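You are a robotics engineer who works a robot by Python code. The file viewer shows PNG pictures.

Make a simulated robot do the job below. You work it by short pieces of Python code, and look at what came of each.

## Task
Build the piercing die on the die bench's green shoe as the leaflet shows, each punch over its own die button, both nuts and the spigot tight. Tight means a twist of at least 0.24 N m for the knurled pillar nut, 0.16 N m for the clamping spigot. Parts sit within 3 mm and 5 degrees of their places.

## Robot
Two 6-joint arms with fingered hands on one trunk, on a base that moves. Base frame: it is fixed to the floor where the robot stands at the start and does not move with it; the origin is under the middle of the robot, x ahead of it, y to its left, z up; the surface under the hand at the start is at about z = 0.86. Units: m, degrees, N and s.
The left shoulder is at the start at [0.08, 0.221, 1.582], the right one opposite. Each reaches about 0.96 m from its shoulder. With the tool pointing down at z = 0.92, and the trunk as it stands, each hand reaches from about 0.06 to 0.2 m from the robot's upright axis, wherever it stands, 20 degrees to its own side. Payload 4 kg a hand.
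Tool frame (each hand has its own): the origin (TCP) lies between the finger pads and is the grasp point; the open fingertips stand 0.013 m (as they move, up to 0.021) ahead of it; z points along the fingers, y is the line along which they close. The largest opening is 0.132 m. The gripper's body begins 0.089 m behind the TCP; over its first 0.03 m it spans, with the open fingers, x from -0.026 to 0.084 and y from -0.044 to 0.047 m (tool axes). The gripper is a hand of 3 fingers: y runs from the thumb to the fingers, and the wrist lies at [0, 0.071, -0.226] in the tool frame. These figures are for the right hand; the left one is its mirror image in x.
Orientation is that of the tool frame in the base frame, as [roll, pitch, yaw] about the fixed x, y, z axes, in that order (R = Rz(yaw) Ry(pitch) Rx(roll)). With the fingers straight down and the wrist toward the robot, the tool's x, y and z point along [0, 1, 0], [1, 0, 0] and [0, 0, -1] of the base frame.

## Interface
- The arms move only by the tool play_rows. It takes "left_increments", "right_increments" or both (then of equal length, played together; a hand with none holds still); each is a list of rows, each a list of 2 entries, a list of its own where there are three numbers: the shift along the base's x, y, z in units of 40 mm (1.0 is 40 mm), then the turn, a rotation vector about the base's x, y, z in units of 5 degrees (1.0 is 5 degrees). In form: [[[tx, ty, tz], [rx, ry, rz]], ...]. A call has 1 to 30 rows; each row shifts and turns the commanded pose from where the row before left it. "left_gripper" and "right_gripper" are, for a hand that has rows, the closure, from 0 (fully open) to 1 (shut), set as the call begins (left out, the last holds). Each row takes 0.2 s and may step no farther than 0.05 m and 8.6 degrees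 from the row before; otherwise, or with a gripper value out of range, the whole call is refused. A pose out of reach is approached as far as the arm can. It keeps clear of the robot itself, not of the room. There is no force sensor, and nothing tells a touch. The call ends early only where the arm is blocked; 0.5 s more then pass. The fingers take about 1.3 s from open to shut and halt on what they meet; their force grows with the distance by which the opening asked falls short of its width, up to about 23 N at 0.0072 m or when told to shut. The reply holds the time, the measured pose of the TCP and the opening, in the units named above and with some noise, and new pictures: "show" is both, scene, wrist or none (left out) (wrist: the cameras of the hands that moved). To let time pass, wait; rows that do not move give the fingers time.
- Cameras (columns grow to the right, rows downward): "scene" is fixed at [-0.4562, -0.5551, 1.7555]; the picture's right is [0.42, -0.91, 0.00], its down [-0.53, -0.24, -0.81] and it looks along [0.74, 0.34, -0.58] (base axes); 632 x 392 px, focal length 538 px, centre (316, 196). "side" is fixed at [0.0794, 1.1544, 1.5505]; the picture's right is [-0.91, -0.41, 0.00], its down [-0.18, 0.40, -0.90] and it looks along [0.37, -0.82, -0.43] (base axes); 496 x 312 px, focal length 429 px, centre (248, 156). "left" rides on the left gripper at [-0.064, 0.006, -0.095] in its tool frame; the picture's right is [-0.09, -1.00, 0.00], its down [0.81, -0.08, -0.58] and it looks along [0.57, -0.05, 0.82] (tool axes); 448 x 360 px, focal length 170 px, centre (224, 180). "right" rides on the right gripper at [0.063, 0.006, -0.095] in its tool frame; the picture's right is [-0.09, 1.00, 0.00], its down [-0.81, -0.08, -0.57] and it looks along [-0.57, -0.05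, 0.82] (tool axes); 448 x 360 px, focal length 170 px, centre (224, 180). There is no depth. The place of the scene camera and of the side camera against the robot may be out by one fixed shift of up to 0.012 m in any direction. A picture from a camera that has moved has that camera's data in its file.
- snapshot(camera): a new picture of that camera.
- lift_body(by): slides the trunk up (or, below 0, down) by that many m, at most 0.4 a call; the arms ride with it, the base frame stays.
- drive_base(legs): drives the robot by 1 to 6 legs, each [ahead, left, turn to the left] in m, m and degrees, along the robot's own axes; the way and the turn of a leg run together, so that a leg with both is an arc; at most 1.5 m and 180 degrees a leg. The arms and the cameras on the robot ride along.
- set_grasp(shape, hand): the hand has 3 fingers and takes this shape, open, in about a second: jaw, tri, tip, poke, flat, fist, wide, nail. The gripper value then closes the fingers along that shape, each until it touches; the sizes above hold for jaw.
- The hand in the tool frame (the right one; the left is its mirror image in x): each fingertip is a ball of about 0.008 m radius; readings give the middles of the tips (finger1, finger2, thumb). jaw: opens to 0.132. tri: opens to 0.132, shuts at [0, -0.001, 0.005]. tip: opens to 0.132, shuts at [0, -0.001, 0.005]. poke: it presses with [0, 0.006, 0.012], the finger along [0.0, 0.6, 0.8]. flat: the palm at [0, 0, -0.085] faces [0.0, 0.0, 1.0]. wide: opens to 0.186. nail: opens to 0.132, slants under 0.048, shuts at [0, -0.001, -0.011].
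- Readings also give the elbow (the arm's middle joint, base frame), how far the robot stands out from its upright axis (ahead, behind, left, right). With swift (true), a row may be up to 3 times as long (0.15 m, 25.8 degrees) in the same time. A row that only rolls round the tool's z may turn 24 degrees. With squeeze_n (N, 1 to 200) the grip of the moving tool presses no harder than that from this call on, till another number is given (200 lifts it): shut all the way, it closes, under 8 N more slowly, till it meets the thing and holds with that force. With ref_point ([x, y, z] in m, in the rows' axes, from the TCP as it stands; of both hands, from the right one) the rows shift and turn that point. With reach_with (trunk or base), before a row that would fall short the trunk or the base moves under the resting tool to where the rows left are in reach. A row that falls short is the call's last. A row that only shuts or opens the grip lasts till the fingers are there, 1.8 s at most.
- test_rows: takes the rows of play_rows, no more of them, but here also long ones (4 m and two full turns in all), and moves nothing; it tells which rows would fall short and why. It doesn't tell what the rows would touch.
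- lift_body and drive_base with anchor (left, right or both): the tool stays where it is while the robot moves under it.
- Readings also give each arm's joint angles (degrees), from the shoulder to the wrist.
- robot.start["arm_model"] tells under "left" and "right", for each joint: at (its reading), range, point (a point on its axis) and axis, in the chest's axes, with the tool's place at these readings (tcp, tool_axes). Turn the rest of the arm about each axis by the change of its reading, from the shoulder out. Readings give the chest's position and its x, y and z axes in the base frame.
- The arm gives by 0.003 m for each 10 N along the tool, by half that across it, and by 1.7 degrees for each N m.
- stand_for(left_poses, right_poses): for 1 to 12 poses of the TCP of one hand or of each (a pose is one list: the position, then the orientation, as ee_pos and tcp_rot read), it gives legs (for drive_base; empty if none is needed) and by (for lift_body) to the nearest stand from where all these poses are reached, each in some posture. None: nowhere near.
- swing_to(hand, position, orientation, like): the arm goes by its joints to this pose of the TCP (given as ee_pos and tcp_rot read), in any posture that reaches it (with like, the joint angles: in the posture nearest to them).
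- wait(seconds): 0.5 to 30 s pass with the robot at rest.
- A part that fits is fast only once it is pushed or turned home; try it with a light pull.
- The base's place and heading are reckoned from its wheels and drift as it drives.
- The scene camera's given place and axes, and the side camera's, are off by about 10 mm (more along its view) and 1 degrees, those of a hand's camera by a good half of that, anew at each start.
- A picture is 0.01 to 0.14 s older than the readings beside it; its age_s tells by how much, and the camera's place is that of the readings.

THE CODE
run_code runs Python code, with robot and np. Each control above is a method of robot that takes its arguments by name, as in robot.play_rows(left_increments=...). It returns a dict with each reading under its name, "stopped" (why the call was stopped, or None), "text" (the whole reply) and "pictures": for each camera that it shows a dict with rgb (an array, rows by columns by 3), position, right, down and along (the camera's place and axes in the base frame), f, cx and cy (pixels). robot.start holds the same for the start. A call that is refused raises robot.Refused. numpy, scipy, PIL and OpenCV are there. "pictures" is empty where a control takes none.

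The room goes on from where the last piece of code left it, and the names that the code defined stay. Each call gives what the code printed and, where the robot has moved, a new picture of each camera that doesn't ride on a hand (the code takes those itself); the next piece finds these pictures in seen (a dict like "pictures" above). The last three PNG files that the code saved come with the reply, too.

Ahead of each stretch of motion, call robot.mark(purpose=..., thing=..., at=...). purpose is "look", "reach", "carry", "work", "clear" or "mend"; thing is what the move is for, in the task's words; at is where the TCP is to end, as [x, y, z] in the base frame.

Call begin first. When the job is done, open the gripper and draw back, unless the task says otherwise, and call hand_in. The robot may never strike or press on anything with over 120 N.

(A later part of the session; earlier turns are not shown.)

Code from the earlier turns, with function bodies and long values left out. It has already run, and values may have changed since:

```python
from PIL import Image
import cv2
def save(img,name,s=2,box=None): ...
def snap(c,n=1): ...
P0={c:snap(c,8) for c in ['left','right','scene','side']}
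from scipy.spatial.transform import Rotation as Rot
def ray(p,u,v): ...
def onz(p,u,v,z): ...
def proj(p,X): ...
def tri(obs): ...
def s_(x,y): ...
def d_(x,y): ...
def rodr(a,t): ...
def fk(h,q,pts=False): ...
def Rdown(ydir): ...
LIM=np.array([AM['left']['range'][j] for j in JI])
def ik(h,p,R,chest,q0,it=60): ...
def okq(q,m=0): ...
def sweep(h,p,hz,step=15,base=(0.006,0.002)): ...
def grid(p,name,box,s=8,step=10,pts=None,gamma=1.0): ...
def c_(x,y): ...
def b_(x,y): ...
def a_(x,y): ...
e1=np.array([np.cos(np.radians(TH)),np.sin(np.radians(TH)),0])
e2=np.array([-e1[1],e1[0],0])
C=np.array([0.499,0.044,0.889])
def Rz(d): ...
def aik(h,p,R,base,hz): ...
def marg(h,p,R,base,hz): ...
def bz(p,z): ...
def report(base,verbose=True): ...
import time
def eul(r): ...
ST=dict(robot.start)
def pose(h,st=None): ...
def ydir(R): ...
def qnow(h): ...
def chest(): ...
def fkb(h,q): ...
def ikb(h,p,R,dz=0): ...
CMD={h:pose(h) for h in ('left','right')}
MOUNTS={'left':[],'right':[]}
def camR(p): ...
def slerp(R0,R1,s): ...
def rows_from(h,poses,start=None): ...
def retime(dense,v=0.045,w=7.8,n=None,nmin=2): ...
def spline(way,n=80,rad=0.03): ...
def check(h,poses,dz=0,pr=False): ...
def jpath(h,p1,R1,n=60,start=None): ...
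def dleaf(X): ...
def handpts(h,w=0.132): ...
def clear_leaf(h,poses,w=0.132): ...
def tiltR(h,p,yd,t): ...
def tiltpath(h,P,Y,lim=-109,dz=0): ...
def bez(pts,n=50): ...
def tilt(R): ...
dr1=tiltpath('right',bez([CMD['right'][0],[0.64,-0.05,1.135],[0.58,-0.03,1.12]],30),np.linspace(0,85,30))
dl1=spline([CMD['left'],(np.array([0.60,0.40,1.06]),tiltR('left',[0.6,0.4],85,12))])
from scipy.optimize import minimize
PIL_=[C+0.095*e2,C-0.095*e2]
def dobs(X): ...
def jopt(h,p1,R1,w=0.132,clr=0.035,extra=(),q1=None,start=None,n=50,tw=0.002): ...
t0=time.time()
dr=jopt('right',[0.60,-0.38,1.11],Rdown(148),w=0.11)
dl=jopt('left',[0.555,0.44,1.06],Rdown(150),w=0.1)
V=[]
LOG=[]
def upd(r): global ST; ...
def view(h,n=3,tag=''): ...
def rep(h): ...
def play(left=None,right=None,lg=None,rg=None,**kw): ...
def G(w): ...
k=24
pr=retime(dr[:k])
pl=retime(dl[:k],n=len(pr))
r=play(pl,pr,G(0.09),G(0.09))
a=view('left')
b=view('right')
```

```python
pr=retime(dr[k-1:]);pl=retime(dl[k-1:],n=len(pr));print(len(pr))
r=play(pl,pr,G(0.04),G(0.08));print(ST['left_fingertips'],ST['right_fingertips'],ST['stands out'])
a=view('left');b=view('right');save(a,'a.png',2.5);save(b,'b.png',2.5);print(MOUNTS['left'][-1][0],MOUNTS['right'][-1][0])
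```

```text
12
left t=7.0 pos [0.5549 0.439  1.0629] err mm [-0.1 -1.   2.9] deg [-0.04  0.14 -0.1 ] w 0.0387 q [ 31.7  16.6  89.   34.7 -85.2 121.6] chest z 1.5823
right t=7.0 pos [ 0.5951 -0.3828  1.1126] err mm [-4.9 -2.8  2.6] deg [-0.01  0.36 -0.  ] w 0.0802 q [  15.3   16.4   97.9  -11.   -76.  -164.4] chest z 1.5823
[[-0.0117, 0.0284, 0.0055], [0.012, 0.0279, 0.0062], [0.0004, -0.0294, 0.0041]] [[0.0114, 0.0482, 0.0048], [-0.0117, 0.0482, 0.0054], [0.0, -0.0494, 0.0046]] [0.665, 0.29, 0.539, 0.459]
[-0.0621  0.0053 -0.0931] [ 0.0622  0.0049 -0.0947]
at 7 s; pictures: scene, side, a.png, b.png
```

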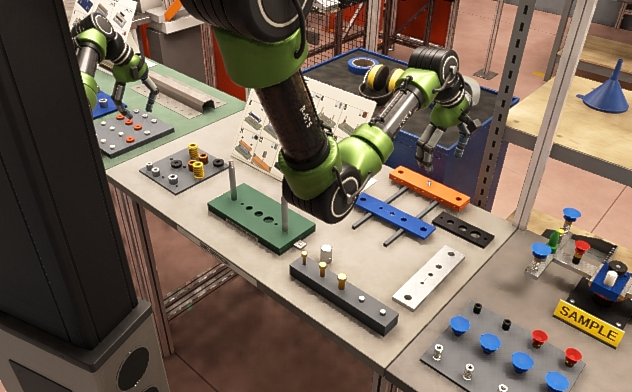

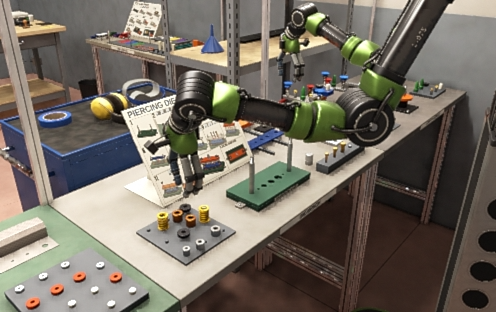

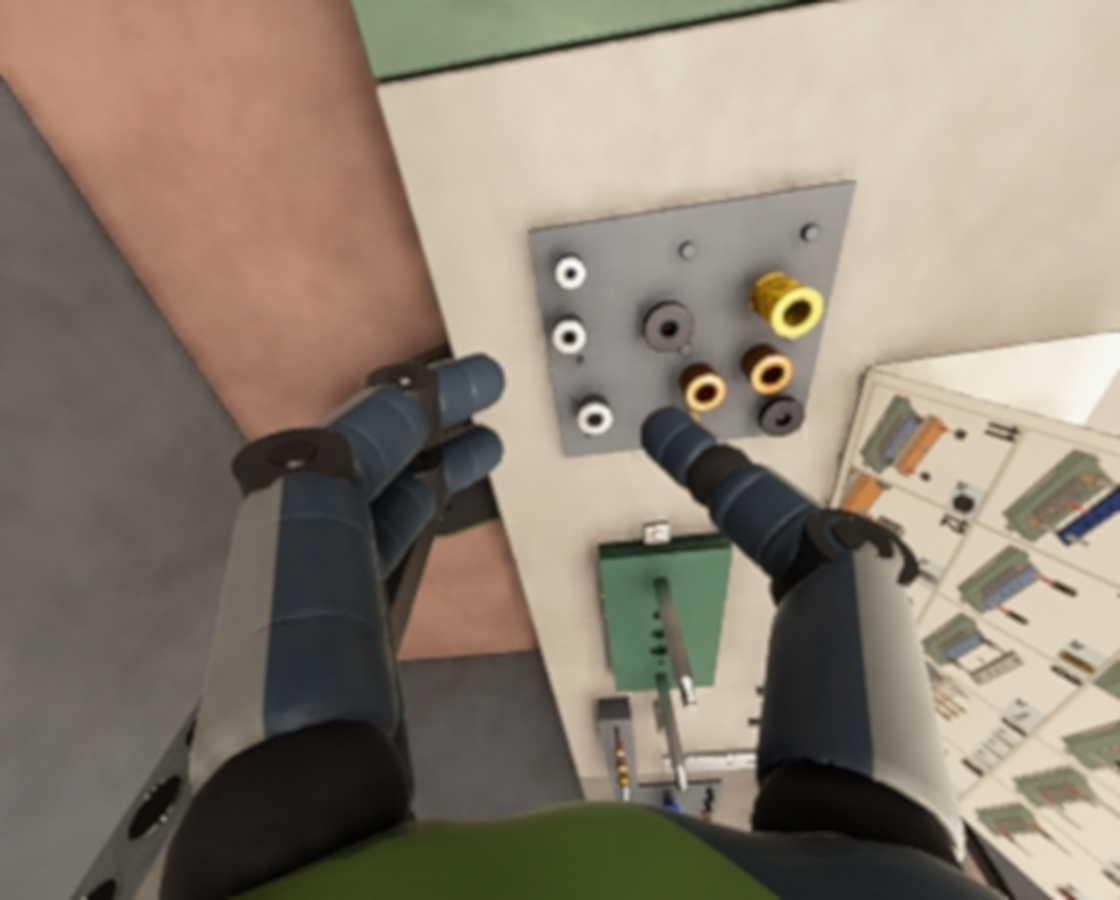

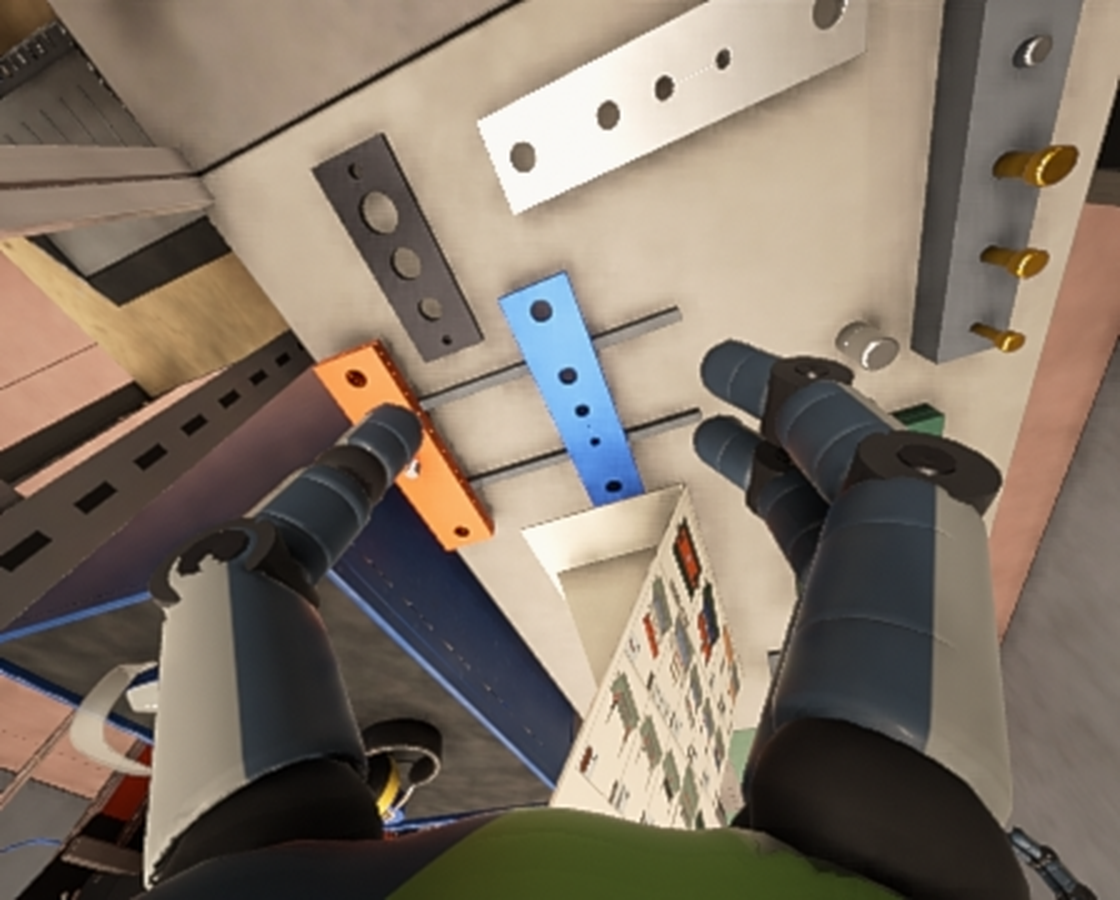

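```python
from scipy.ndimage import map_coordinates,gaussian_filter
CAL={'left':np.zeros(8),'right':np.zeros(8)}   # dt(3, cam frame), drot(3), df, k1
def ortho(R): u,s,vt=np.linalg.svd(R);return u@vt
MT={'left':np.array([-0.0635,0.0058,-0.095]),'right':np.array([0.0635,0.0058,-0.095])}
def mountR(h):
    s=1 if h=='right' else -1
    al=np.array([-s*0.5727,-0.0523,0.8181]);al/=np.linalg.norm(al);rt=np.array([-0.0910,s*0.99585,0]);rt-=al*(rt@al);rt/=np.linalg.norm(rt)
    return np.stack([rt,np.cross(al,rt),al],1)
MR={h:mountR(h) for h in MT}
def tool(p):
    R=ortho(camR(p))@MR[p['h']].T;return np.array(p['position'])-R@MT[p['h']],R
for p in V:
    t,R=tool(p);c,Rc=p['cmd'];m,Rm=pose(p['h'],p['st']);print(p['h'],'cam-cmd',np.round((t-c)*1e3,1),np.round(np.degrees(Rot.from_matrix(R@Rc.T).as_rotvec()),2),'read-cam',np.round((m-t)*1e3,1),np.round(np.degrees(Rot.from_matrix(Rm@R.T).as_rotvec()),2))
def cam(p,cal=None,dv=None):
    c=CAL[p['h']] if cal is None else cal
    if 'R0' not in p:p['R0']=ortho(camR(p))
    o=np.array(p['position'])+p['R0']@c[:3];R=p['R0']@Rot.from_rotvec(c[3:6]).as_matrix()
    dv=p.get('dv') if dv is None else dv
    if dv is not None:o=o+dv[:3];R=Rot.from_rotvec(dv[3:]).as_matrix()@R
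    return o,R,p['f']*(1+c[6]),c[7]
def pjc(K,X):
    o,R,f,k=K;Y=(np.asarray(X)-o)@R;x=Y[...,:2]/Y[...,2:];x=x*(1+k*np.sum(x*x,-1,keepdims=True));return x*f+[223.5,179.5]
def rayc(K,uv):
    o,R,f,k=K;xd=(np.asarray(uv,float)-[223.5,179.5])/f;x=xd.copy()
    for i in range(6):x=xd/(1+k*np.sum(x*x,-1,keepdims=True))
    return np.concatenate([x,np.ones(x.shape[:-1]+(1,))],-1)@R.T
def bpc(K,uv,z):
    d=rayc(K,uv);return K[0]+d*((z-K[0][2])/d[...,2:])
def pj(p,X): return pjc(cam(p),X)
def bp(p,uv,z): return bpc(cam(p),uv,z)
def circ(X,r,n=48,th=None):
    th=np.linspace(0,2*np.pi,n,endpoint=False) if th is None else th
    return np.asarray(X)+r*np.stack([np.cos(th),np.sin(th),0*th],-1)
def samp(p,uv):
    if 'lin' not in p:p['lin']=[gaussian_filter(p['rgb'][...,c].astype(float),0.4) for c in range(3)]
    return np.stack([map_coordinates(c,[uv[...,1],uv[...,0]],order=3 if uv.size<40000 else 1,mode='nearest') for c in p['lin']],-1)
def edge_search(p,uv,nr,rng,sign=0):
    s=np.arange(-rng,rng+1e-6,0.125)
    Q=uv[:,None]+s[None,:,None]*nr[:,None]
    g=samp(p,Q+0.5*nr[:,None])-samp(p,Q-0.5*nr[:,None])
    m=np.linalg.norm(g,axis=-1)
    if sign:m=m*(np.sign(g.sum(-1))==sign)
    i=m.argmax(1);ok=(i>0)&(i<len(s)-1)&(uv[:,0]>2)&(uv[:,0]<445)&(uv[:,1]>2)&(uv[:,1]<357)
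    return uv+s[i][:,None]*nr,m.max(1),ok
def normals(uv,uv2):
    t=uv2-uv;n=np.stack([t[:,1],-t[:,0]],1);return n/np.linalg.norm(n,axis=1,keepdims=True)
def cedges(p,X,r,guess=None,shift=3,rng=1.3,sign=0,th=None,thr=8):
    th=np.linspace(0,2*np.pi,48,endpoint=False) if th is None else th
    uv=pj(p,circ(X,r,th=th));nr=normals(uv,pj(p,circ(X,r,th=th+1e-3)));c=pj(p,X)
    nr*=np.sign(np.sum((uv-c)*nr,1))[:,None]
    if guess is not None:uv=uv+np.array(guess)-c
    if shift:
        g=np.arange(-shift,shift+.01,0.5);sh=np.stack(np.meshgrid(g,g),-1).reshape(-1,2)
        Q=uv[None]+sh[:,None];d=samp(p,Q+.6*nr)-samp(p,Q-.6*nr);m=np.linalg.norm(d,axis=-1)
        if sign:m=m*(np.sign(d.sum(-1))==sign)
        uv=uv+sh[np.sqrt(m).sum(1).argmax()]
    e,m,ok=edge_search(p,uv,nr,rng,sign);ok&=m>max(thr,0.3*np.median(m))
    return e[ok],nr[ok]
def show(p,name,box=None,s=6,pts=None,gamma=0.8,curves=()):
    if box is None:box=(0,0,448,360);s=3
    grid(p,name,box,s,10 if s>4 else 20,None,gamma);im=np.array(Image.open(name))
    for cv in curves:
        q=((np.asarray(cv)-box[:2])*s*16).astype(np.int32);cv2.polylines(im,[q],True,(0,255,255),1,cv2.LINE_AA,4)
    if pts is not None:
        for q in np.reshape(pts,(-1,2)):
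            if np.all(np.abs(q)<2000):cv2.circle(im,(int(round((q[0]-box[0])*s*16)),int(round((q[1]-box[1])*s*16))),22,(255,0,255),-1,cv2.LINE_AA,4)
    Image.fromarray(im).save(name)
show(V[2],'a.png',(250,20,448,220),6);show(V[4],'b.png',(200,60,360,320),5)
```

```text
left cam-cmd [2.6 0.7 0.1] [-0.06 -0.09  0.12] read-cam [-2.6 -0.7 -0.1] [ 0.06  0.09 -0.12]
right cam-cmd [ 0.8 -0.   1.7] [-0.09  0.06 -0.03] read-cam [-0.8  0.  -1.7] [-0.01  0.04  0.03]
left cam-cmd [ 0.2 -1.8  1.1] [-0.04  0.1   0.04] read-cam [0.5 1.8 1.6] [-0.13 -0.03  0.  ]
right cam-cmd [-4.  -1.   2.8] [-0.02  0.15 -0.02] read-cam [-0.2  0.5 -1.1] [-0.04  0.04  0.03]
left cam-cmd [-0.5 -2.5  1. ] [-0.03  0.26 -0.04] read-cam [0.4 1.5 1.9] [-0.01 -0.12 -0.06]
right cam-cmd [-3.1 -2.3  2.3] [-0.03  0.26 -0.23] read-cam [-1.8 -0.5  0.3] [0.02 0.1  0.23]
at 7 s; pictures: a.png, b.png
```

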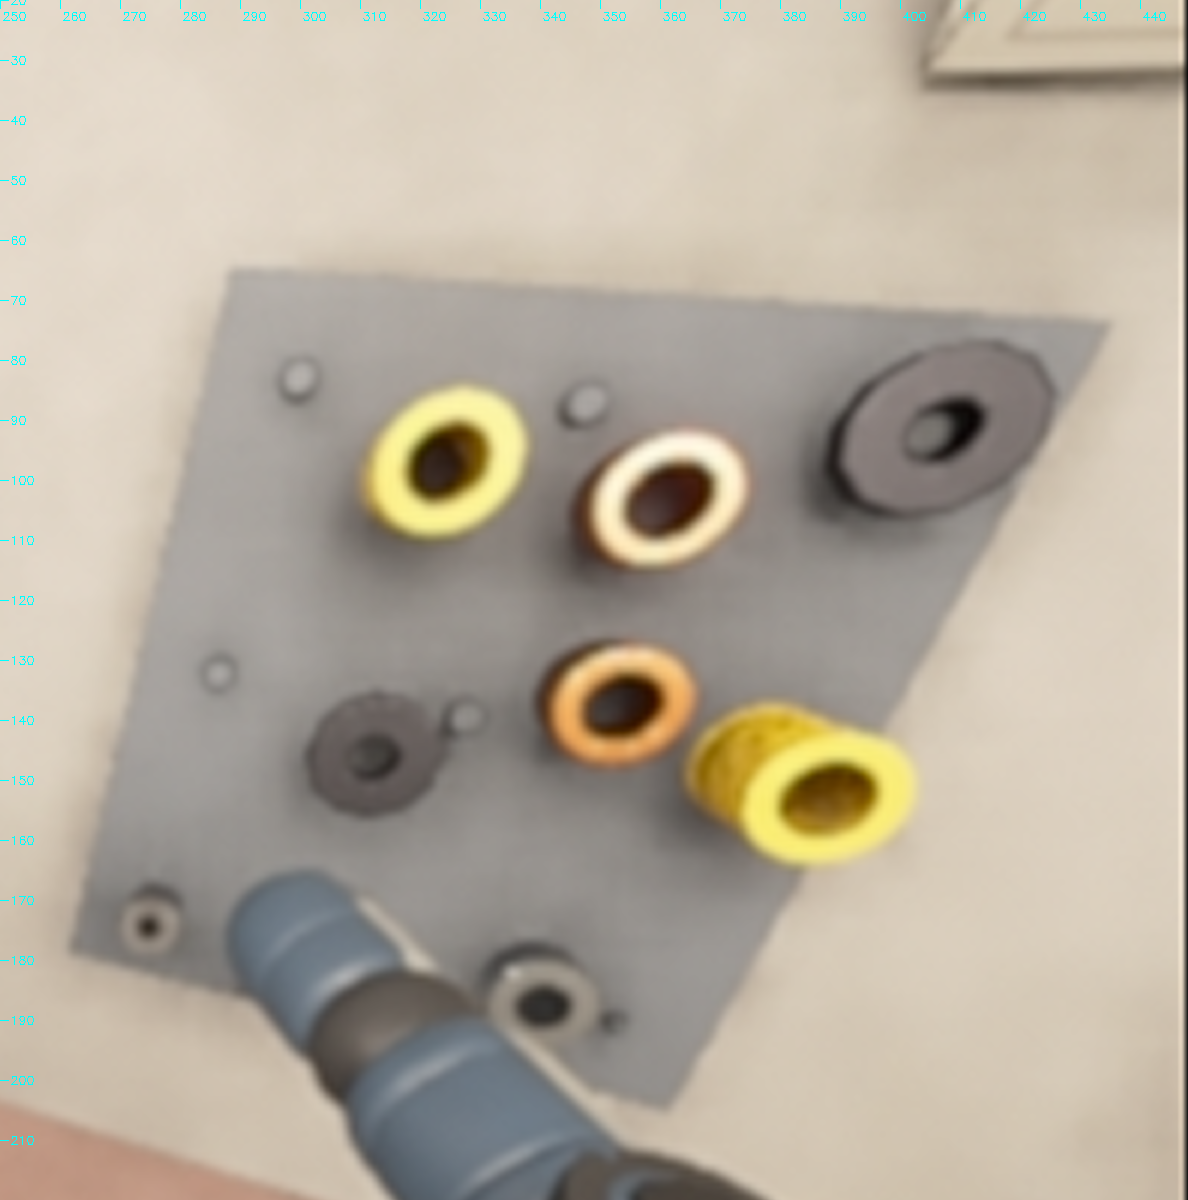

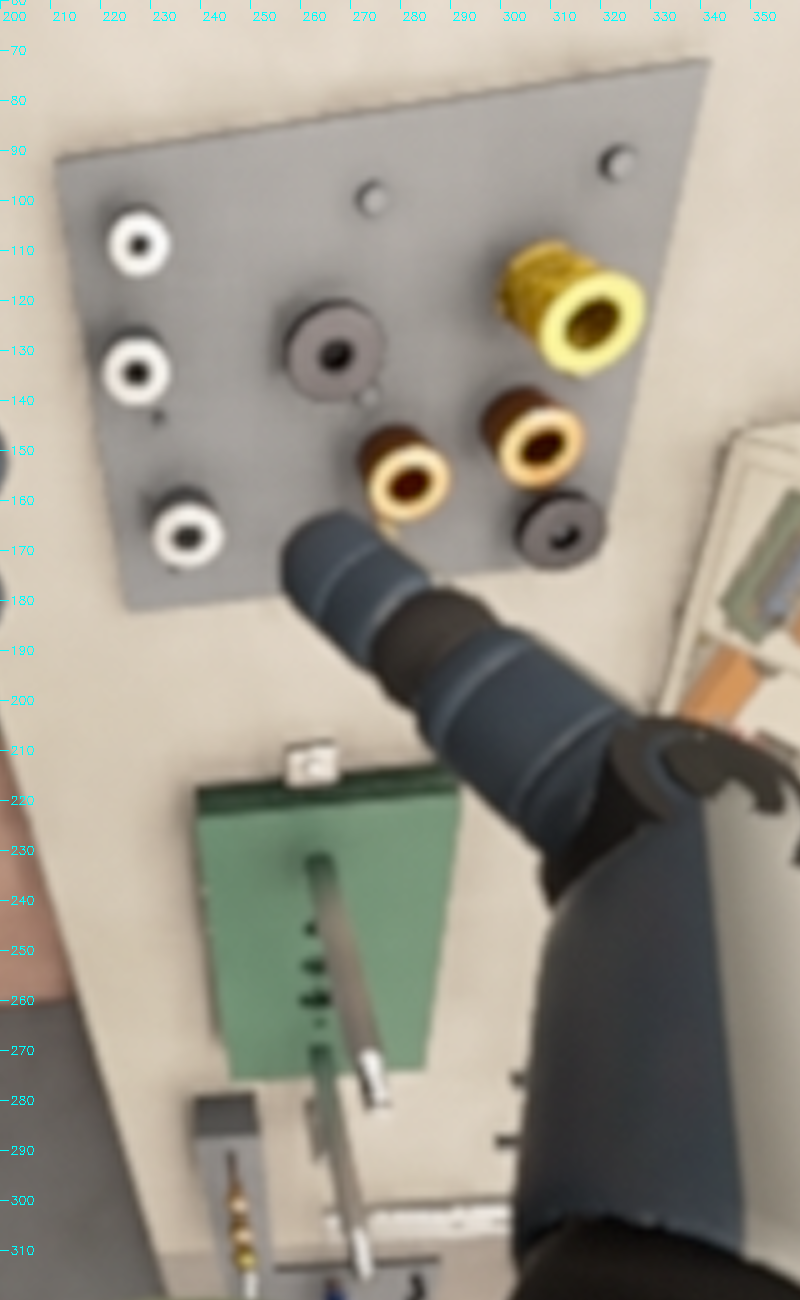

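```python
OBS=[]  # dict(v=view index, n=name, kind='pt'|'edge', uv, nr, rname)
PT={};RAD={}
def addpts(vi,box,s,d,sig=0.4):
    for n,(x,y) in d.items():
        OBS[:]=[o for o in OBS if not(o['v']==vi and o['n']==n and o['kind']=='pt')]
        OBS.append(dict(v=vi,n=n,kind='pt',uv=np.array([box[0]+x/s,box[1]+y/s]),sig=sig))
        if n not in PT:PT[n]=bp(V[vi],OBS[-1]['uv'],0.885)
addpts(0,(260,0),7,dict(spr1=(435,200),nut1=(825,321),bm=(1145,546),bs=(882,735),pinA=(257,363),pinB=(556,535),pinC=(861,149),tFL=(110,425),tNL=(853,854)))
addpts(2,(250,20),6,dict(spr1=(448,461),sp1=(669,498),sp2=(623,705),nut1=(374,757),nut2=(947,428),spr2=(829,798),bs=(149,926),bl=(543,1005),pinA=(299,379),pinB=(219,673),pinC=(464,718),tFL=(229,268),tNL=(69,951),tNR=(671,1110)))
addpts(4,(200,60),5,dict(bs=(139,244),bm=(137,372),bl=(188,537),nut1=(336,354),spr1=(592,322),sp1=(541,447),sp2=(408,481),nut2=(563,535),pinA=(620,163),pinB=(373,200),pinC=(369,397),tNL=(55,158),tFL=(711,57),tNR=(127,612)))
def full(d): return {k:(x-1.25+.5,y-1.25+.5) for k,(x,y) in d.items()}   # clicks in 2.5x PIL resizes
addpts(1,(120,140),8,dict(blue_s=(837,292),blue_m=(816,382),blue_l=(797,465),blue_R=(771,583),org_R=(1197,677),blk_dL=(990,603),blk_s=(971,650),blk_m=(949,706),blk_l=(927,762),wh_L=(185,663),wh_s=(340,683),wh_m=(431,692),wh_l=(524,704),wh_R=(667,722)))
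addpts(1,(40,0),6,dict(ps=(248,996),pm=(290,1119)))
addpts(3,(0,0),2.5,full(dict(blue_R=(230,401),blue_l=(326,388),blue_m=(380,381),blue_s=(432,375),blue_L=(511,364),org_L=(530,561),blk_dR=(67,542),blk_l=(115,533),blk_m=(175,522),wh_R=(45,379))),0.7)
addpts(5,(0,0),2.5,full(dict(blue_R=(540,311),blue_l=(568,376),blue_m=(582,411),blue_s=(595,441),blue_L=(614,486),org_L=(461,531),org_R=(357,379),blk_dR=(354,171),blk_l=(380,212),blk_m=(406,263),blk_s=(430,307),blk_dL=(446,340),wh_R=(523,157),wh_l=(609,115),wh_m=(664,88),wh_s=(723,59),wh_L=(827,10),ps=(1011,340),pm=(1031,263))),0.7)
VSIG=[0.0005,np.radians(0.05)]
PRI=[]  # extra residual functions f(PT,RAD)->array
def BA(views=None,pr=True,fixcal=False,vsig=None):
    vs=vsig or VSIG
    obs=[o for o in OBS if views is None or o['v'] in views]
    has={(o['v'],o['n']) for o in obs if o['kind']=='edge'}
    obs=[o for o in obs if not(o['kind']=='pt' and (o['v'],o['n']) in has)]
    vi=sorted({o['v'] for o in obs});ns=sorted({o['n'] for o in obs});rs=sorted({o['r'] for o in obs if 'r' in o});hs=['left','right']
    x0=np.r_[np.concatenate([CAL[h] for h in hs]),np.concatenate([V[i].get('dv',np.zeros(6)) for i in vi]),np.concatenate([PT[n] for n in ns]),[RAD[r] for r in rs]]
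    P0_={n:PT[n].copy() for n in ns};cal0={h:CAL[h].copy() for h in hs}
    def un(x):
        cal={h:x[8*k:8*k+8] for k,h in enumerate(hs)};j=16
        dv={i:x[j+6*k:j+6*k+6] for k,i in enumerate(vi)};j+=6*len(vi)
        P={n:x[j+3*k:j+3*k+3] for k,n in enumerate(ns)};j+=3*len(ns)
        return cal,dv,P,dict(zip(rs,x[j:]))
    def ores(o,K,P,Rd):
        X=P[o['n']]
        if o['kind']=='pt':return (pjc(K,X)-o['uv'])/o['sig']
        B=bpc(K,o['uv'],X[2])-X;B*=Rd[o['r']]/np.linalg.norm(B,axis=1,keepdims=True)
        return np.sum((pjc(K,X+B)-o['uv'])*o['nr'],1)/o['sig']
    csig=np.array([.004]*3+[np.radians(.6)]*3+[.01,.03])
    def pri(x):
        cal,dv,P,Rd=un(x)
        r=[(cal[h]-cal0[h])/1e-7 if fixcal else cal[h]/csig for h in hs]+[dv[i]/np.array([vs[0]]*3+[vs[1]]*3) for i in vi]+[(P[n]-P0_[n])/0.03 for n in ns]
        PP={**PT,**P};RR={**RAD,**Rd}
        return np.concatenate(r+[np.atleast_1d(f(PP,RR)) for f in PRI])
    x=x0.copy()
    for it in range(6):
        cal,dv,P,Rd=un(x);H=np.zeros((len(x),len(x)));g=np.zeros(len(x));tot={};eps=1e-6
        Ks={}
        for i in vi:
            h=V[i]['h'];Ks[i]=[cam(V[i],cal[h],dv[i])]+[cam(V[i],cal[h]+eps*np.eye(8)[k],dv[i]) for k in range(8)]+[cam(V[i],cal[h],dv[i]+eps*np.eye(6)[k]) for k in range(6)]
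        for o in obs:
            i=o['v'];h=V[i]['h'];K=Ks[i];r0=ores(o,K[0],P,Rd);n=o['n']
            cols=[ores(o,k,P,Rd) for k in K[1:]]+[ores(o,K[0],{n:P[n]+eps*np.eye(3)[k]},Rd) for k in range(3)]
            idx=list(range(8*hs.index(h),8*hs.index(h)+8))+list(range(16+6*vi.index(i),22+6*vi.index(i)))+[16+6*len(vi)+3*ns.index(n)+k for k in range(3)]
            if 'r' in o:cols.append(ores(o,K[0],P,{o['r']:Rd[o['r']]+eps}));idx.append(16+6*len(vi)+3*len(ns)+rs.index(o['r']))
            J=(np.array(cols)-r0).T/eps
            w=1/(1+(r0*o['sig']/(1.0 if o['kind']=='pt' else 0.45))**2) if it>1 else np.ones(len(r0))
            H[np.ix_(idx,idx)]+=J.T@(J*w[:,None]);g[idx]+=J.T@(w*r0);o['res']=r0*o['sig'];tot.setdefault(i,[]).append(o['res'])
        r0=pri(x);J=np.array([(pri(x+eps*np.eye(len(x))[k])-r0)/eps for k in range(len(x))]).T
        H+=J.T@J;g+=J.T@r0
        x=x-np.linalg.solve(H,g)
    sd=np.sqrt(np.diag(np.linalg.inv(H)));cal,dv,P,Rd=un(x);cs,ds,Ps,Rs=un(sd)
    for h in hs:
        if any(V[i]['h']==h for i in vi):
            CAL[h]=cal[h].copy()
            if pr:print(h,'dt(tool) mm',np.round(MR[h]@cal[h][:3]*1e3,2),'+-',np.round(cs[h][:3]*1e3,2),'rot',np.round(np.degrees(cal[h][3:6]),2),'f,k',cal[h][6:],cs[h][6:])
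    for i in vi:
        V[i]['dv']=dv[i].copy()
        if pr:print(' v',i,V[i]['h'],'rms %.2f'%np.sqrt(np.mean(np.concatenate(tot[i])**2)),'dv',np.round(dv[i][:3]*1e3,2),np.round(np.degrees(dv[i][3:]),2))
    for n in ns:PT[n]=P[n].copy();PSD[n]=Ps[n]
    RAD.update(Rd)
PSD={}
def pp(*pre):
    for n in sorted(PT):
        if n.startswith(pre):print('%-8s'%n,PT[n],'+-',np.round(PSD.get(n,np.zeros(3))*1e3,1),'bench',np.round([PT[n]@e1,PT[n]@e2],4),{k:round(v*2e3,1) for k,v in RAD.items() if k.split(':')[0]==n})
BA();pp('')
```

```text
left dt(tool) mm [-2.51  1.8  -2.19] +- [1.87 2.49 3.09] rot [ 0.18  0.14 -0.09] f,k [-0.0045 -0.0038] [0.0084 0.0049]
right dt(tool) mm [-2.46  0.18 -4.85] +- [1.9  2.02 3.13] rot [ 0.18 -0.17 -0.6 ] f,k [ 0.0001 -0.0067] [0.0073 0.0058]
 v 0 left rms 0.12 dv [ 0.02 -0.24 -0.05] [-0.01 -0.    0.  ]
 v 1 right rms 0.12 dv [ 0.06  0.09 -0.17] [ 0.02 -0.   -0.  ]
 v 2 left rms 0.14 dv [-0.22  0.27  0.03] [ 0.01  0.01 -0.01]
 v 3 right rms 0.19 dv [-0.03 -0.21  0.05] [-0.01 -0.    0.  ]
 v 4 left rms 0.11 dv [ 0.2  -0.02  0.05] [-0.   -0.01  0.01]
 v 5 right rms 0.20 dv [-0.04  0.17  0.13] [0.01 0.   0.01]
bl       [0.5365 0.3379 0.8831] +- [2.  2.  4.5] bench [0.4193 0.4756] {}
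blk_dL   [ 0.712  -0.3874  0.872 ] +- [1.7 1.7 4. ] bench [ 0.7924 -0.1706] {}
blk_dR   [ 0.6763 -0.508   0.8719] +- [2.4 2.4 4.8] bench [ 0.7922 -0.2964] {}
blk_l    [ 0.6835 -0.482   0.8701] +- [2.1 2.2 4.2] bench [ 0.7918 -0.2694] {}
blk_m    [ 0.6942 -0.4477  0.8693] +- [1.9 2.  4.1] bench [ 0.7924 -0.2335] {}
blk_s    [ 0.7039 -0.4142  0.8706] +- [1.8 1.8 4. ] bench [ 0.7922 -0.1986] {}
blue_L   [ 0.6832 -0.1788  0.8803] +- [1.6 1.9 5.4] bench [0.7059 0.0214] {}
blue_R   [ 0.6325 -0.3611  0.8813] +- [1.4 1.5 3.8] bench [ 0.7087 -0.1678] {}
blue_l   [ 0.6478 -0.3041  0.8824] +- [1.1 1.3 3.7] bench [ 0.7073 -0.1088] {}
blue_m   [ 0.6574 -0.2696  0.8825] +- [1.  1.2 3.7] bench [ 0.7068 -0.0731] {}
blue_s   [ 0.6671 -0.2356  0.8818] +- [0.9 1.1 3.7] bench [ 0.7064 -0.0377] {}
bm       [0.5448 0.4048 0.8844] +- [1.7 1.4 4.5] bench [0.4084 0.5421] {}
bs       [0.5619 0.4413 0.884 ] +- [1.5 1.2 4.5] bench [0.4144 0.582 ] {}
nut1     [0.6075 0.3802 0.8773] +- [1.3 1.  4.4] bench [0.4755 0.5362] {}
nut2     [0.6682 0.2713 0.8727] +- [2.  2.4 4.8] bench [0.5644 0.4489] {}
org_L    [ 0.8447 -0.2309  0.889 ] +- [3.4 1.9 5.5] bench [0.8755 0.017 ] {}
org_R    [ 0.7863 -0.4109  0.892 ] +- [2.1 1.9 3.8] bench [ 0.8703 -0.1722] {}
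pinA     [0.7047 0.398  0.8681] +- [1.6 0.6 4.6] bench [0.5636 0.5808] {}
pinB     [0.6331 0.4197 0.8689] +- [1.1 0.7 4.6] bench [0.4889 0.5814] {}
pinC     [0.6146 0.3578 0.8705] +- [1.4 1.2 4.5] bench [0.4886 0.5167] {}
pm       [ 0.3573 -0.2093  0.9258] +- [2.6 2.8 3.2] bench [ 0.4019 -0.0999] {}
ps       [ 0.3717 -0.1566  0.9248] +- [2.7 2.6 3.2] bench [ 0.4008 -0.0452] {}
sp1      [0.6626 0.3221 0.8857] +- [1.6 1.5 4.5] bench [0.5447 0.4961] {}
sp2      [0.6171 0.3268 0.884 ] +- [1.5 1.6 4.5] bench [0.4997 0.4878] {}
spr1     [0.6779 0.3683 0.9025] +- [1.4 0.8 4.2] bench [0.5463 0.5447] {}
spr2     [0.5913 0.2855 0.8854] +- [ 7.4 10.4 27.3] bench [0.4866 0.4408] {}
tFL      [0.7349 0.4143 0.8618] +- [1.8 0.7 4.7] bench [0.588  0.6049] {}
tNL      [0.5464 0.4709 0.863 ] +- [1.7 1.5 4.9] bench [0.3912 0.606 ] {}
tNR      [0.4942 0.3002 0.8607] +- [2.8 2.8 4.8] bench [0.3893 0.4275] {}
wh_L     [ 0.3989 -0.3947  0.8747] +- [2.5 2.9 3.8] bench [ 0.4941 -0.266 ] {}
wh_R     [ 0.5806 -0.4453  0.8741] +- [1.9 2.1 4.1] bench [ 0.6828 -0.2633] {}
wh_l     [ 0.5242 -0.4298  0.8735] +- [2.  2.2 4.1] bench [ 0.6242 -0.2643] {}
wh_m     [ 0.4895 -0.4202  0.8734] +- [2.1 2.4 4. ] bench [ 0.5882 -0.2649] {}
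wh_s     [ 0.4553 -0.4109  0.8745] +- [2.3 2.5 3.9] bench [ 0.5528 -0.2657] {}
at 7 s; pictures: none, as the robot has not moved
```

```python
def tips(p):
    t,R=tool(p);return np.array(p['st'][p['h']+'_fingertips'])@R.T+t
def sph(K,X,r,n=48):
    d=X-K[0];D=np.linalg.norm(d);d=d/D;a=np.cross(d,K[1][:,1]);a/=np.linalg.norm(a);b=np.cross(d,a)
    th=np.linspace(0,2*np.pi,n,endpoint=False)[:,None];rr=r*np.sqrt(1-(r/D)**2)
    return pjc(K,X-d*r*r/D+rr*(np.cos(th)*a+np.sin(th)*b))
for i,nm in((4,'a.png'),(5,'b.png'),(2,'c.png')):
    p=V[i];show(p,nm,(125,120,325,215),7,pts=pj(p,tips(p)),curves=[sph(cam(p),X,0.008) for X in tips(p)],gamma=0.6)
```

```text
at 7 s; pictures: a.png, b.png, c.png
```

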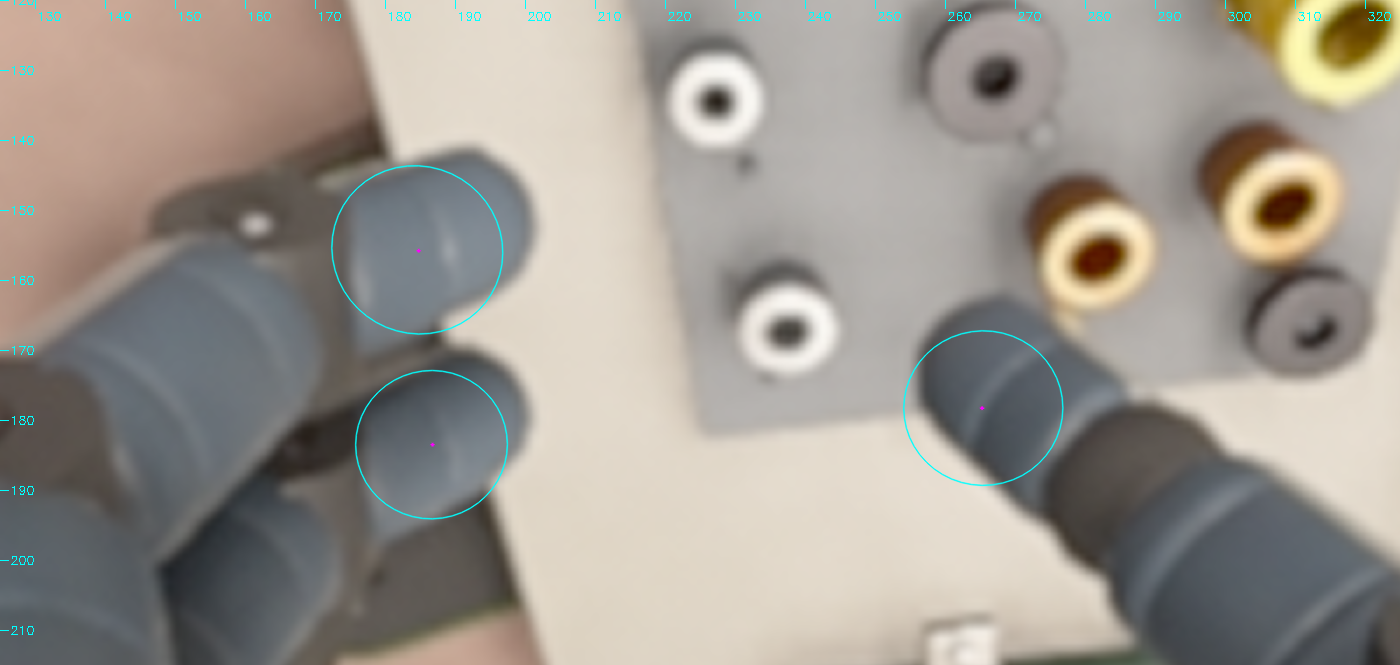

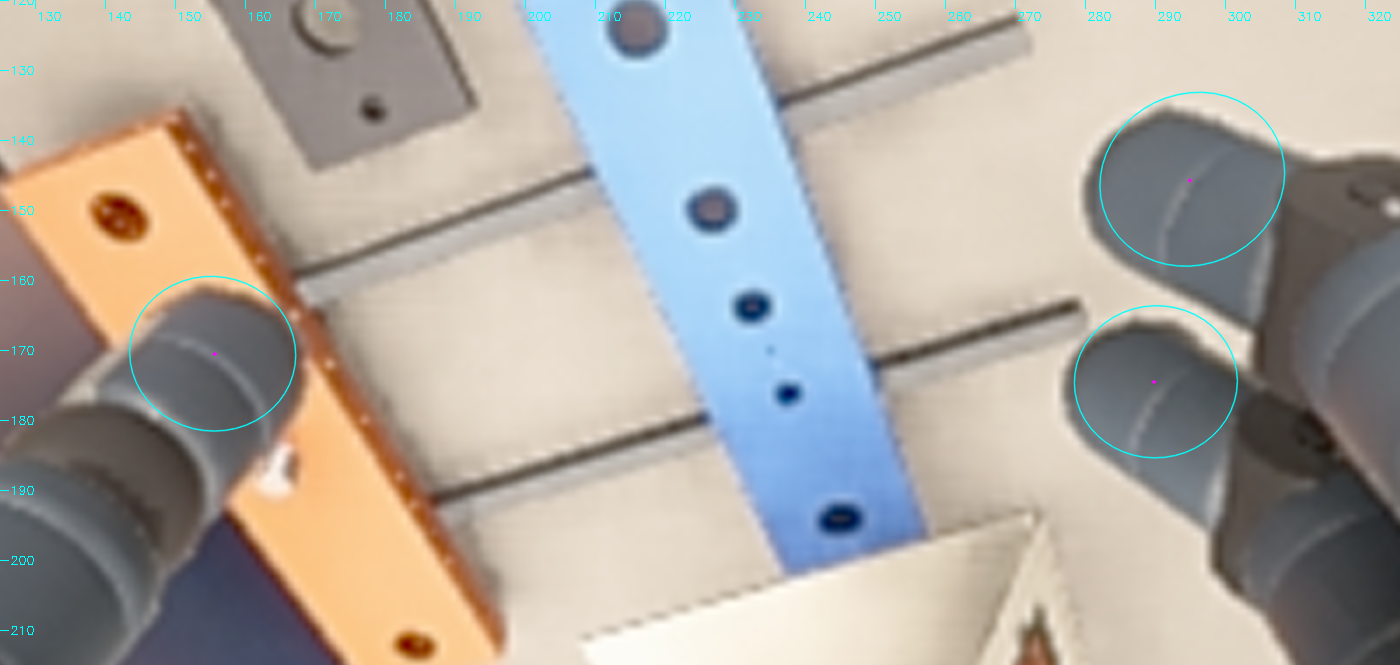

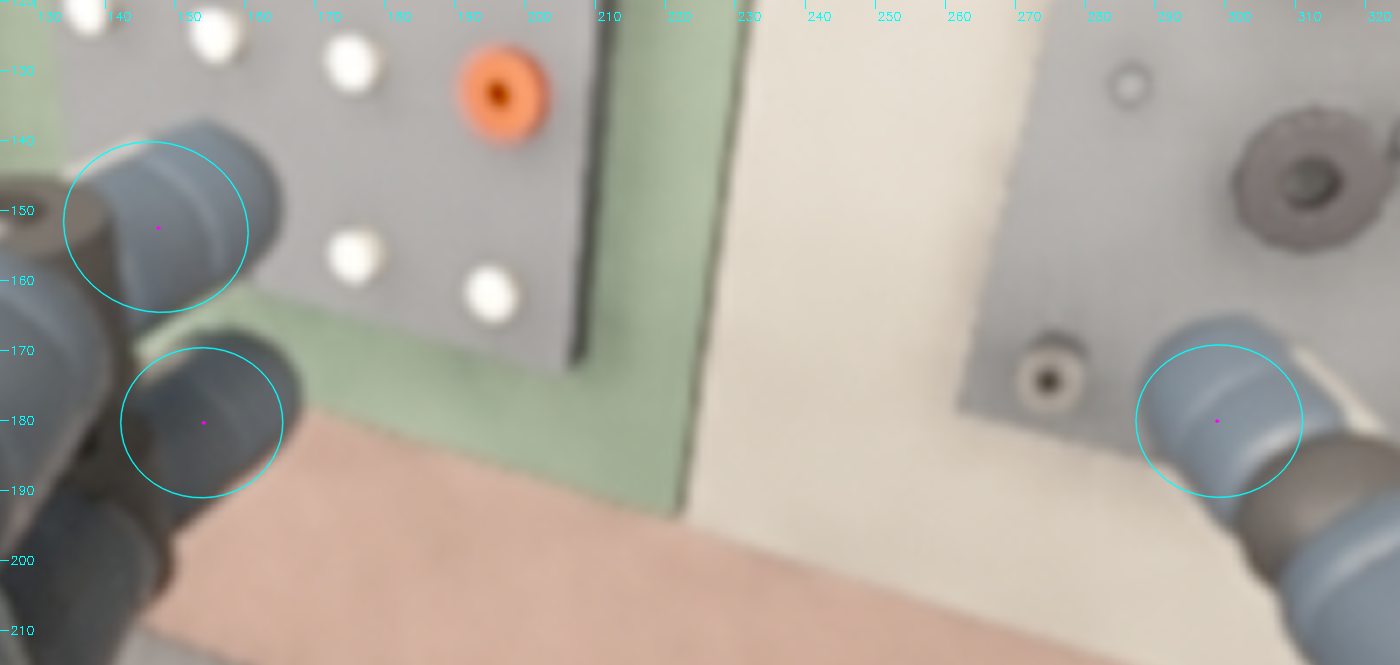

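```python
import inspect
def ores(o,K,P,Rd):
    X=P[o['n']]
    if o['kind']=='pt':return (pjc(K,X)-o['uv'])/o['sig']
    if o['n'].startswith('TIP'):
        t,R=o['tool'];dv=K[4];c=o['c']+np.array([0,-np.sign(o['c'][1])*X[0],X[1]])
        Xw=t+R@c
        # undo the view's pose correction: the finger rides with the camera
        p=V[o['v']];o0=np.array(p['position']);Xw=o0+dv[:3]+Rot.from_rotvec(dv[3:]).as_matrix()@(Xw-o0)
        d=rayc(K[:4],o['uv']);d/=np.linalg.norm(d,axis=1,keepdims=True);w=Xw-K[0];D=np.linalg.norm(w)
        return (np.linalg.norm(np.cross(d,w),axis=1)-Rd[o['r']])/D*185/o['sig']
    B=bpc(K,o['uv'],X[2])-X;B*=Rd[o['r']]/np.linalg.norm(B,axis=1,keepdims=True)
    return np.sum((pjc(K,X+B)-o['uv'])*o['nr'],1)/o['sig']
def cam(p,cal=None,dv=None):
    c=CAL[p['h']] if cal is None else cal
    if 'R0' not in p:p['R0']=ortho(camR(p))
    dv=p.get('dv',np.zeros(6)) if dv is None else dv
    Q=Rot.from_rotvec(dv[3:]).as_matrix()@p['R0']
    return np.array(p['position'])+dv[:3]+Q@c[:3],Q@Rot.from_rotvec(c[3:6]).as_matrix(),p['f']*(1+c[6]),c[7],dv
def pjc(K,X):
    o,R,f,k=K[:4];Y=(np.asarray(X)-o)@R;x=Y[...,:2]/Y[...,2:];x=x*(1+k*np.sum(x*x,-1,keepdims=True));return x*f+[223.5,179.5]
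def rayc(K,uv):
    o,R,f,k=K[:4];xd=(np.asarray(uv,float)-[223.5,179.5])/f;x=xd.copy()
    for i in range(4):x=xd/(1+k*np.sum(x*x,-1,keepdims=True))
    return np.concatenate([x,np.ones(x.shape[:-1]+(1,))],-1)@R.T
CSIG=np.array([.004]*3+[np.radians(.6)]*3+[.001,.002])
def BA(views=None,pr=True,fixcal=False,vsig=None,its=5):
    vs=vsig or VSIG
    obs=[o for o in OBS if views is None or o['v'] in views]
    has={(o['v'],o['n']) for o in obs if o['kind']=='edge'}
    obs=[o for o in obs if not(o['kind']=='pt' and (o['v'],o['n']) in has)]
    vi=sorted({o['v'] for o in obs});ns=sorted({o['n'] for o in obs});rs=sorted({o['r'] for o in obs if 'r' in o});hs=['left','right']
    x=np.r_[np.concatenate([CAL[h] for h in hs]),np.concatenate([V[i].get('dv',np.zeros(6)) for i in vi]),np.concatenate([PT[n] for n in ns]),[RAD[r] for r in rs]]
    x0=x.copy();jp=16+6*len(vi);jr=jp+3*len(ns)
    mu=np.r_[x0[:16] if fixcal else np.zeros(16),np.zeros(6*len(vi)),x0[jp:]]
    sg=np.r_[np.full(16,1e-7) if fixcal else np.r_[CSIG,CSIG],np.tile([vs[0]]*3+[vs[1]]*3,len(vi)),np.full(len(x)-jp,0.03)]
    def un(x):
        return {h:x[8*k:8*k+8] for k,h in enumerate(hs)},{i:x[16+6*k:22+6*k] for k,i in enumerate(vi)},{n:x[jp+3*k:jp+3*k+3] for k,n in enumerate(ns)},dict(zip(rs,x[jr:]))
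    eps=1e-6
    for it in range(its):
        cal,dv,P,Rd=un(x);H=np.diag(1/sg**2);g=(x-mu)/sg**2;tot={};Ks={}
        for i in vi:
            h=V[i]['h'];Ks[i]=[cam(V[i],cal[h],dv[i])]+[cam(V[i],cal[h]+eps*np.eye(8)[k],dv[i]) for k in range(8)]+[cam(V[i],cal[h],dv[i]+eps*np.eye(6)[k]) for k in range(6)]
        for o in obs:
            i=o['v'];h=V[i]['h'];K=Ks[i];r0=ores(o,K[0],P,Rd);n=o['n']
            cols=[ores(o,k,P,Rd) for k in K[1:]]+[ores(o,K[0],{n:P[n]+eps*np.eye(3)[k]},Rd) for k in range(3)]
            idx=list(range(8*hs.index(h),8*hs.index(h)+8))+list(range(16+6*vi.index(i),22+6*vi.index(i)))+[jp+3*ns.index(n)+k for k in range(3)]
            if 'r' in o:cols.append(ores(o,K[0],P,{o['r']:Rd[o['r']]+eps}));idx.append(jr+rs.index(o['r']))
            J=(np.array(cols)-r0).T/eps
            w=1/(1+(r0*o['sig']/(1.0 if o['kind']=='pt' else 0.5))**2) if it>1 else np.ones(len(r0))
            H[np.ix_(idx,idx)]+=J.T@(J*w[:,None]);g[idx]+=J.T@(w*r0);o['res']=r0*o['sig'];tot.setdefault(i,[]).append(o['res'])
        for names,f in PRI:
            if not all(n in P for n in names):continue
            r0=np.atleast_1d(f(*[P[n] for n in names]));idx=[];cols=[]
            for a,n in enumerate(names):
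                for k in range(3):
                    cols.append(np.atleast_1d(f(*[P[m]+(eps*np.eye(3)[k] if b==a else 0) for b,m in enumerate(names)])));idx.append(jp+3*ns.index(n)+k)
            J=(np.array(cols)-r0).T/eps;H[np.ix_(idx,idx)]+=J.T@J;g[idx]+=J.T@r0
        x=x-np.linalg.solve(H,g)
    sd=np.sqrt(np.diag(np.linalg.inv(H)));cal,dv,P,Rd=un(x);cs,ds,Ps,Rs=un(sd)
    for h in hs:
        if any(V[i]['h']==h for i in vi):
            CAL[h]=cal[h].copy()
            if pr and not fixcal:print(h,'dt(tool) mm',np.round(MR[h]@cal[h][:3]*1e3,2),'+-',np.round(cs[h][:3]*1e3,2),'rot',np.round(np.degrees(cal[h][3:6]),2),'f,k',cal[h][6:])
    for i in vi:
        V[i]['dv']=dv[i].copy()
        if pr is True or (pr and i in vi[-pr:]):print(' v',i,V[i]['h'],'rms %.2f'%np.sqrt(np.mean(np.concatenate(tot[i])**2)),'dv',np.round(dv[i][:3]*1e3,2),np.round(np.degrees(dv[i][3:]),2))
    for n in ns:PT[n]=P[n].copy();PSD[n]=Ps[n]
    RAD.update(Rd)
PT['TIP']=np.zeros(3);RAD['TIP:r']=0.0077
PRI[:]=[(['TIP'],lambda a:[a[0]/0.002,a[1]/0.0008])]
def addtips(vi,which=(0,1,2),sh=4):
    p=V[vi];K=cam(p);t,R=tool(p);OBS[:]=[o for o in OBS if not(o['v']==vi and o['n']=='TIP')]
    ft=np.array(p['st'][p['h']+'_fingertips']);y=(ft[0,1]+ft[1,1])/2
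    ft=np.array([[np.sign(ft[0,0])*.0118,y,.0055],[np.sign(ft[1,0])*.0118,y,.0055],[0,ft[2,1],.0041]]);out=[]
    for k in which:
        X=t+R@(ft[k]+[0,-np.sign(ft[k,1])*PT['TIP'][0],PT['TIP'][1]]);uv=sph(K,X,RAD['TIP:r'],72);c=pjc(K,X)
        d=pjc(K,X+R@np.array([0,-np.sign(ft[k,1])*0.007,0.007]))-c;d/=np.linalg.norm(d)
        nr=(uv-c)/np.linalg.norm(uv-c,axis=1,keepdims=True);m=nr@d>0.05;uv=uv[m];nr=nr[m]
        g=np.arange(-sh,sh+.01,0.5);S_=np.stack(np.meshgrid(g,g),-1).reshape(-1,2);Q=uv[None]+S_[:,None]
        dd=(samp(p,Q+.7*nr)-samp(p,Q-.7*nr)).sum(-1);uv=uv+S_[np.sqrt(np.maximum(dd,0)).sum(1).argmax()]
        e,mm,ok=edge_search(p,uv,nr,1.5,1);ok&=mm>15
        OBS.append(dict(v=vi,n='TIP',r='TIP:r',kind='edge',uv=e[ok],nr=nr[ok],sig=1.2,c=ft[k],tool=(t,R)));out.append(e[ok])
    return np.concatenate(out)
def addcirc(vi,n,rn,r=None,sign=0,shift=1,rng=1.2,th=None,guess=None,sig=0.7,thr=8):
    key=n+':'+rn
    if key not in RAD or r is not None and key not in [o.get('r') for o in OBS]:RAD[key]=r
    e,nr=cedges(V[vi],PT[n],RAD[key],guess,shift,rng,sign,th,thr)
    OBS[:]=[o for o in OBS if not(o['v']==vi and o.get('r')==key)]
    if len(e)>=6:OBS.append(dict(v=vi,n=n,r=key,kind='edge',uv=e,nr=nr,sig=sig))
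    return e
E={i:[addtips(i,sh=6)] for i in (2,3,4,5)}
for i,ns in((0,['spr1','bs','bm']),(2,['spr1','sp1','sp2','bs','spr2']),(4,['spr1','sp1','sp2','bs','bm','bl'])):
    for n in ns:
        ro={'spr':0.0155,'sp':0.0135,'bs':0.009,'bm':0.011,'bl':0.013}[n.rstrip('12')]
        if n=='spr2':PT[n]=bp(V[2],[250+829/6,20+798/6],0.9025)
        E.setdefault(i,[]).append(addcirc(i,n,'o',ro,sign=-1,rng=1.8) if n[0]=='s' else addcirc(i,n,'i',ro-0.0065,sign=1,rng=1.8))
        if n[0]=='s':E[i].append(addcirc(i,n,'i',0.0088,sign=1,rng=1.8))
        elif i==4:E[i].append(addcirc(i,n,'o',ro,sign=-1,rng=1.8))
PRI.append((['spr1','spr2'],lambda a,b:(a[2]-b[2])/0.0002));PRI.append((['sp1','sp2'],lambda a,b:(a[2]-b[2])/0.0002));PRI.append((['bs','bm','bl'],lambda a,b,c:np.array([a[2]-b[2],a[2]-c[2]])/0.0002))
BA();pp('TIP','b','s','t','n','w')
show(V[4],'a.png',(160,70,340,200),7,np.concatenate(E[4]));show(V[2],'b.png',(250,60,448,200),7,np.concatenate(E[2]))
```

```text
left dt(tool) mm [-2.23  3.82 -8.01] +- [0.42 0.58 0.77] rot [ 0.4   0.25 -0.05] f,k [-0.0001  0.0005]
right dt(tool) mm [-0.15  0.47 -6.34] +- [0.25 0.59 0.77] rot [ 0.24 -0.18 -0.62] f,k [ 0.0001 -0.0003]
 v 0 left rms 0.22 dv [-0.14 -0.41 -0.05] [-0.01  0.    0.  ]
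 v 1 right rms 0.12 dv [-0.14  0.1  -0.25] [ 0.02  0.   -0.01]
 v 2 left rms 0.21 dv [-0.12  0.28 -0.05] [ 0.01  0.   -0.01]
 v 3 right rms 0.41 dv [ 0.29 -0.2   0.12] [-0.02 -0.02  0.01]
 v 4 left rms 0.28 dv [0.27 0.13 0.09] [-0.   -0.    0.01]
 v 5 right rms 0.44 dv [-0.14  0.11  0.14] [0.01 0.01 0.01]
TIP      [-0.0001  0.0001  0.    ] +- [ 0.3  0.7 30. ] bench [-0.0001  0.0001] {'TIP:r': np.float64(16.4)}
bl       [0.5349 0.3379 0.8859] +- [0.7 1.  2.2] bench [0.4177 0.4752] {'bl:i': np.float64(11.2), 'bl:o': np.float64(26.1)}
blk_dL   [ 0.7123 -0.389   0.8688] +- [1.2 1.4 2.7] bench [ 0.7931 -0.172 ] {}
blk_dR   [ 0.6765 -0.5107  0.8678] +- [1.3 1.8 3.2] bench [ 0.7931 -0.2989] {}
blk_l    [ 0.6835 -0.4844  0.8667] +- [1.1 1.7 2.9] bench [ 0.7925 -0.2717] {}
blk_m    [ 0.6942 -0.4499  0.866 ] +- [1.1 1.5 2.8] bench [ 0.793  -0.2355] {}
blk_s    [ 0.7041 -0.4161  0.8673] +- [1.2 1.5 2.8] bench [ 0.7929 -0.2004] {}
blue_L   [ 0.6824 -0.1781  0.8776] +- [1.4 1.7 4.6] bench [0.7049 0.0219] {}
blue_R   [ 0.6316 -0.3625  0.8783] +- [0.9 1.2 2.5] bench [ 0.7083 -0.1694] {}
blue_l   [ 0.647  -0.3049  0.8794] +- [0.9 1.  2.5] bench [ 0.7068 -0.1098] {}
blue_m   [ 0.6567 -0.2701  0.8795] +- [0.8 1.  2.5] bench [ 0.7063 -0.0737] {}
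blue_s   [ 0.6665 -0.2356  0.8789] +- [0.8 1.  2.4] bench [ 0.7059 -0.0378] {}
bm       [0.5431 0.4049 0.8859] +- [0.6 0.7 2.2] bench [0.4067 0.5417] {'bm:i': np.float64(10.0), 'bm:o': np.float64(22.0)}
bs       [0.5603 0.4415 0.8859] +- [0.5 0.6 2.2] bench [0.4129 0.5817] {'bs:i': np.float64(6.4), 'bs:o': np.float64(17.8)}
nut1     [0.6063 0.3798 0.8791] +- [0.6 0.6 2.8] bench [0.4744 0.5356] {}
nut2     [0.6672 0.2709 0.8756] +- [0.9 1.6 3.4] bench [0.5636 0.4483] {}
sp1      [0.6615 0.3223 0.8893] +- [0.7 0.8 2.3] bench [0.5436 0.4959] {'sp1:o': np.float64(27.3), 'sp1:i': np.float64(15.9)}
sp2      [0.6161 0.3273 0.8893] +- [0.5 0.8 2.3] bench [0.4986 0.4879] {'sp2:o': np.float64(27.5), 'sp2:i': np.float64(15.6)}
spr1     [0.677  0.3678 0.9058] +- [0.6 0.5 2.1] bench [0.5456 0.544 ] {'spr1:o': np.float64(29.6), 'spr1:i': np.float64(16.2)}
spr2     [0.5941 0.292  0.9058] +- [0.6 1.  2.1] bench [0.4875 0.4479] {'spr2:o': np.float64(29.2), 'spr2:i': np.float64(16.5)}
tFL      [0.7349 0.4141 0.8634] +- [1.2 0.5 3. ] bench [0.5881 0.6047] {}
tNL      [0.5447 0.4715 0.8639] +- [0.9 0.8 3.2] bench [0.3894 0.6061] {}
tNR      [0.4925 0.2999 0.8629] +- [1.6 1.6 3.6] bench [0.3878 0.4268] {}
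wh_L     [ 0.3967 -0.3957  0.8721] +- [1.8 1.3 2.8] bench [ 0.4923 -0.2676] {}
wh_R     [ 0.5795 -0.4473  0.8706] +- [1.  1.4 2.6] bench [ 0.6823 -0.2655] {}
wh_l     [ 0.5225 -0.4316  0.8704] +- [1.2 1.3 2.9] bench [ 0.6231 -0.2665] {}
wh_m     [ 0.4875 -0.4218  0.8704] +- [1.3 1.3 2.9] bench [ 0.5868 -0.267 ] {}
wh_s     [ 0.4531 -0.4123  0.8716] +- [1.5 1.3 2.9] bench [ 0.5511 -0.2676] {}
at 7 s; pictures: a.png, b.png
```

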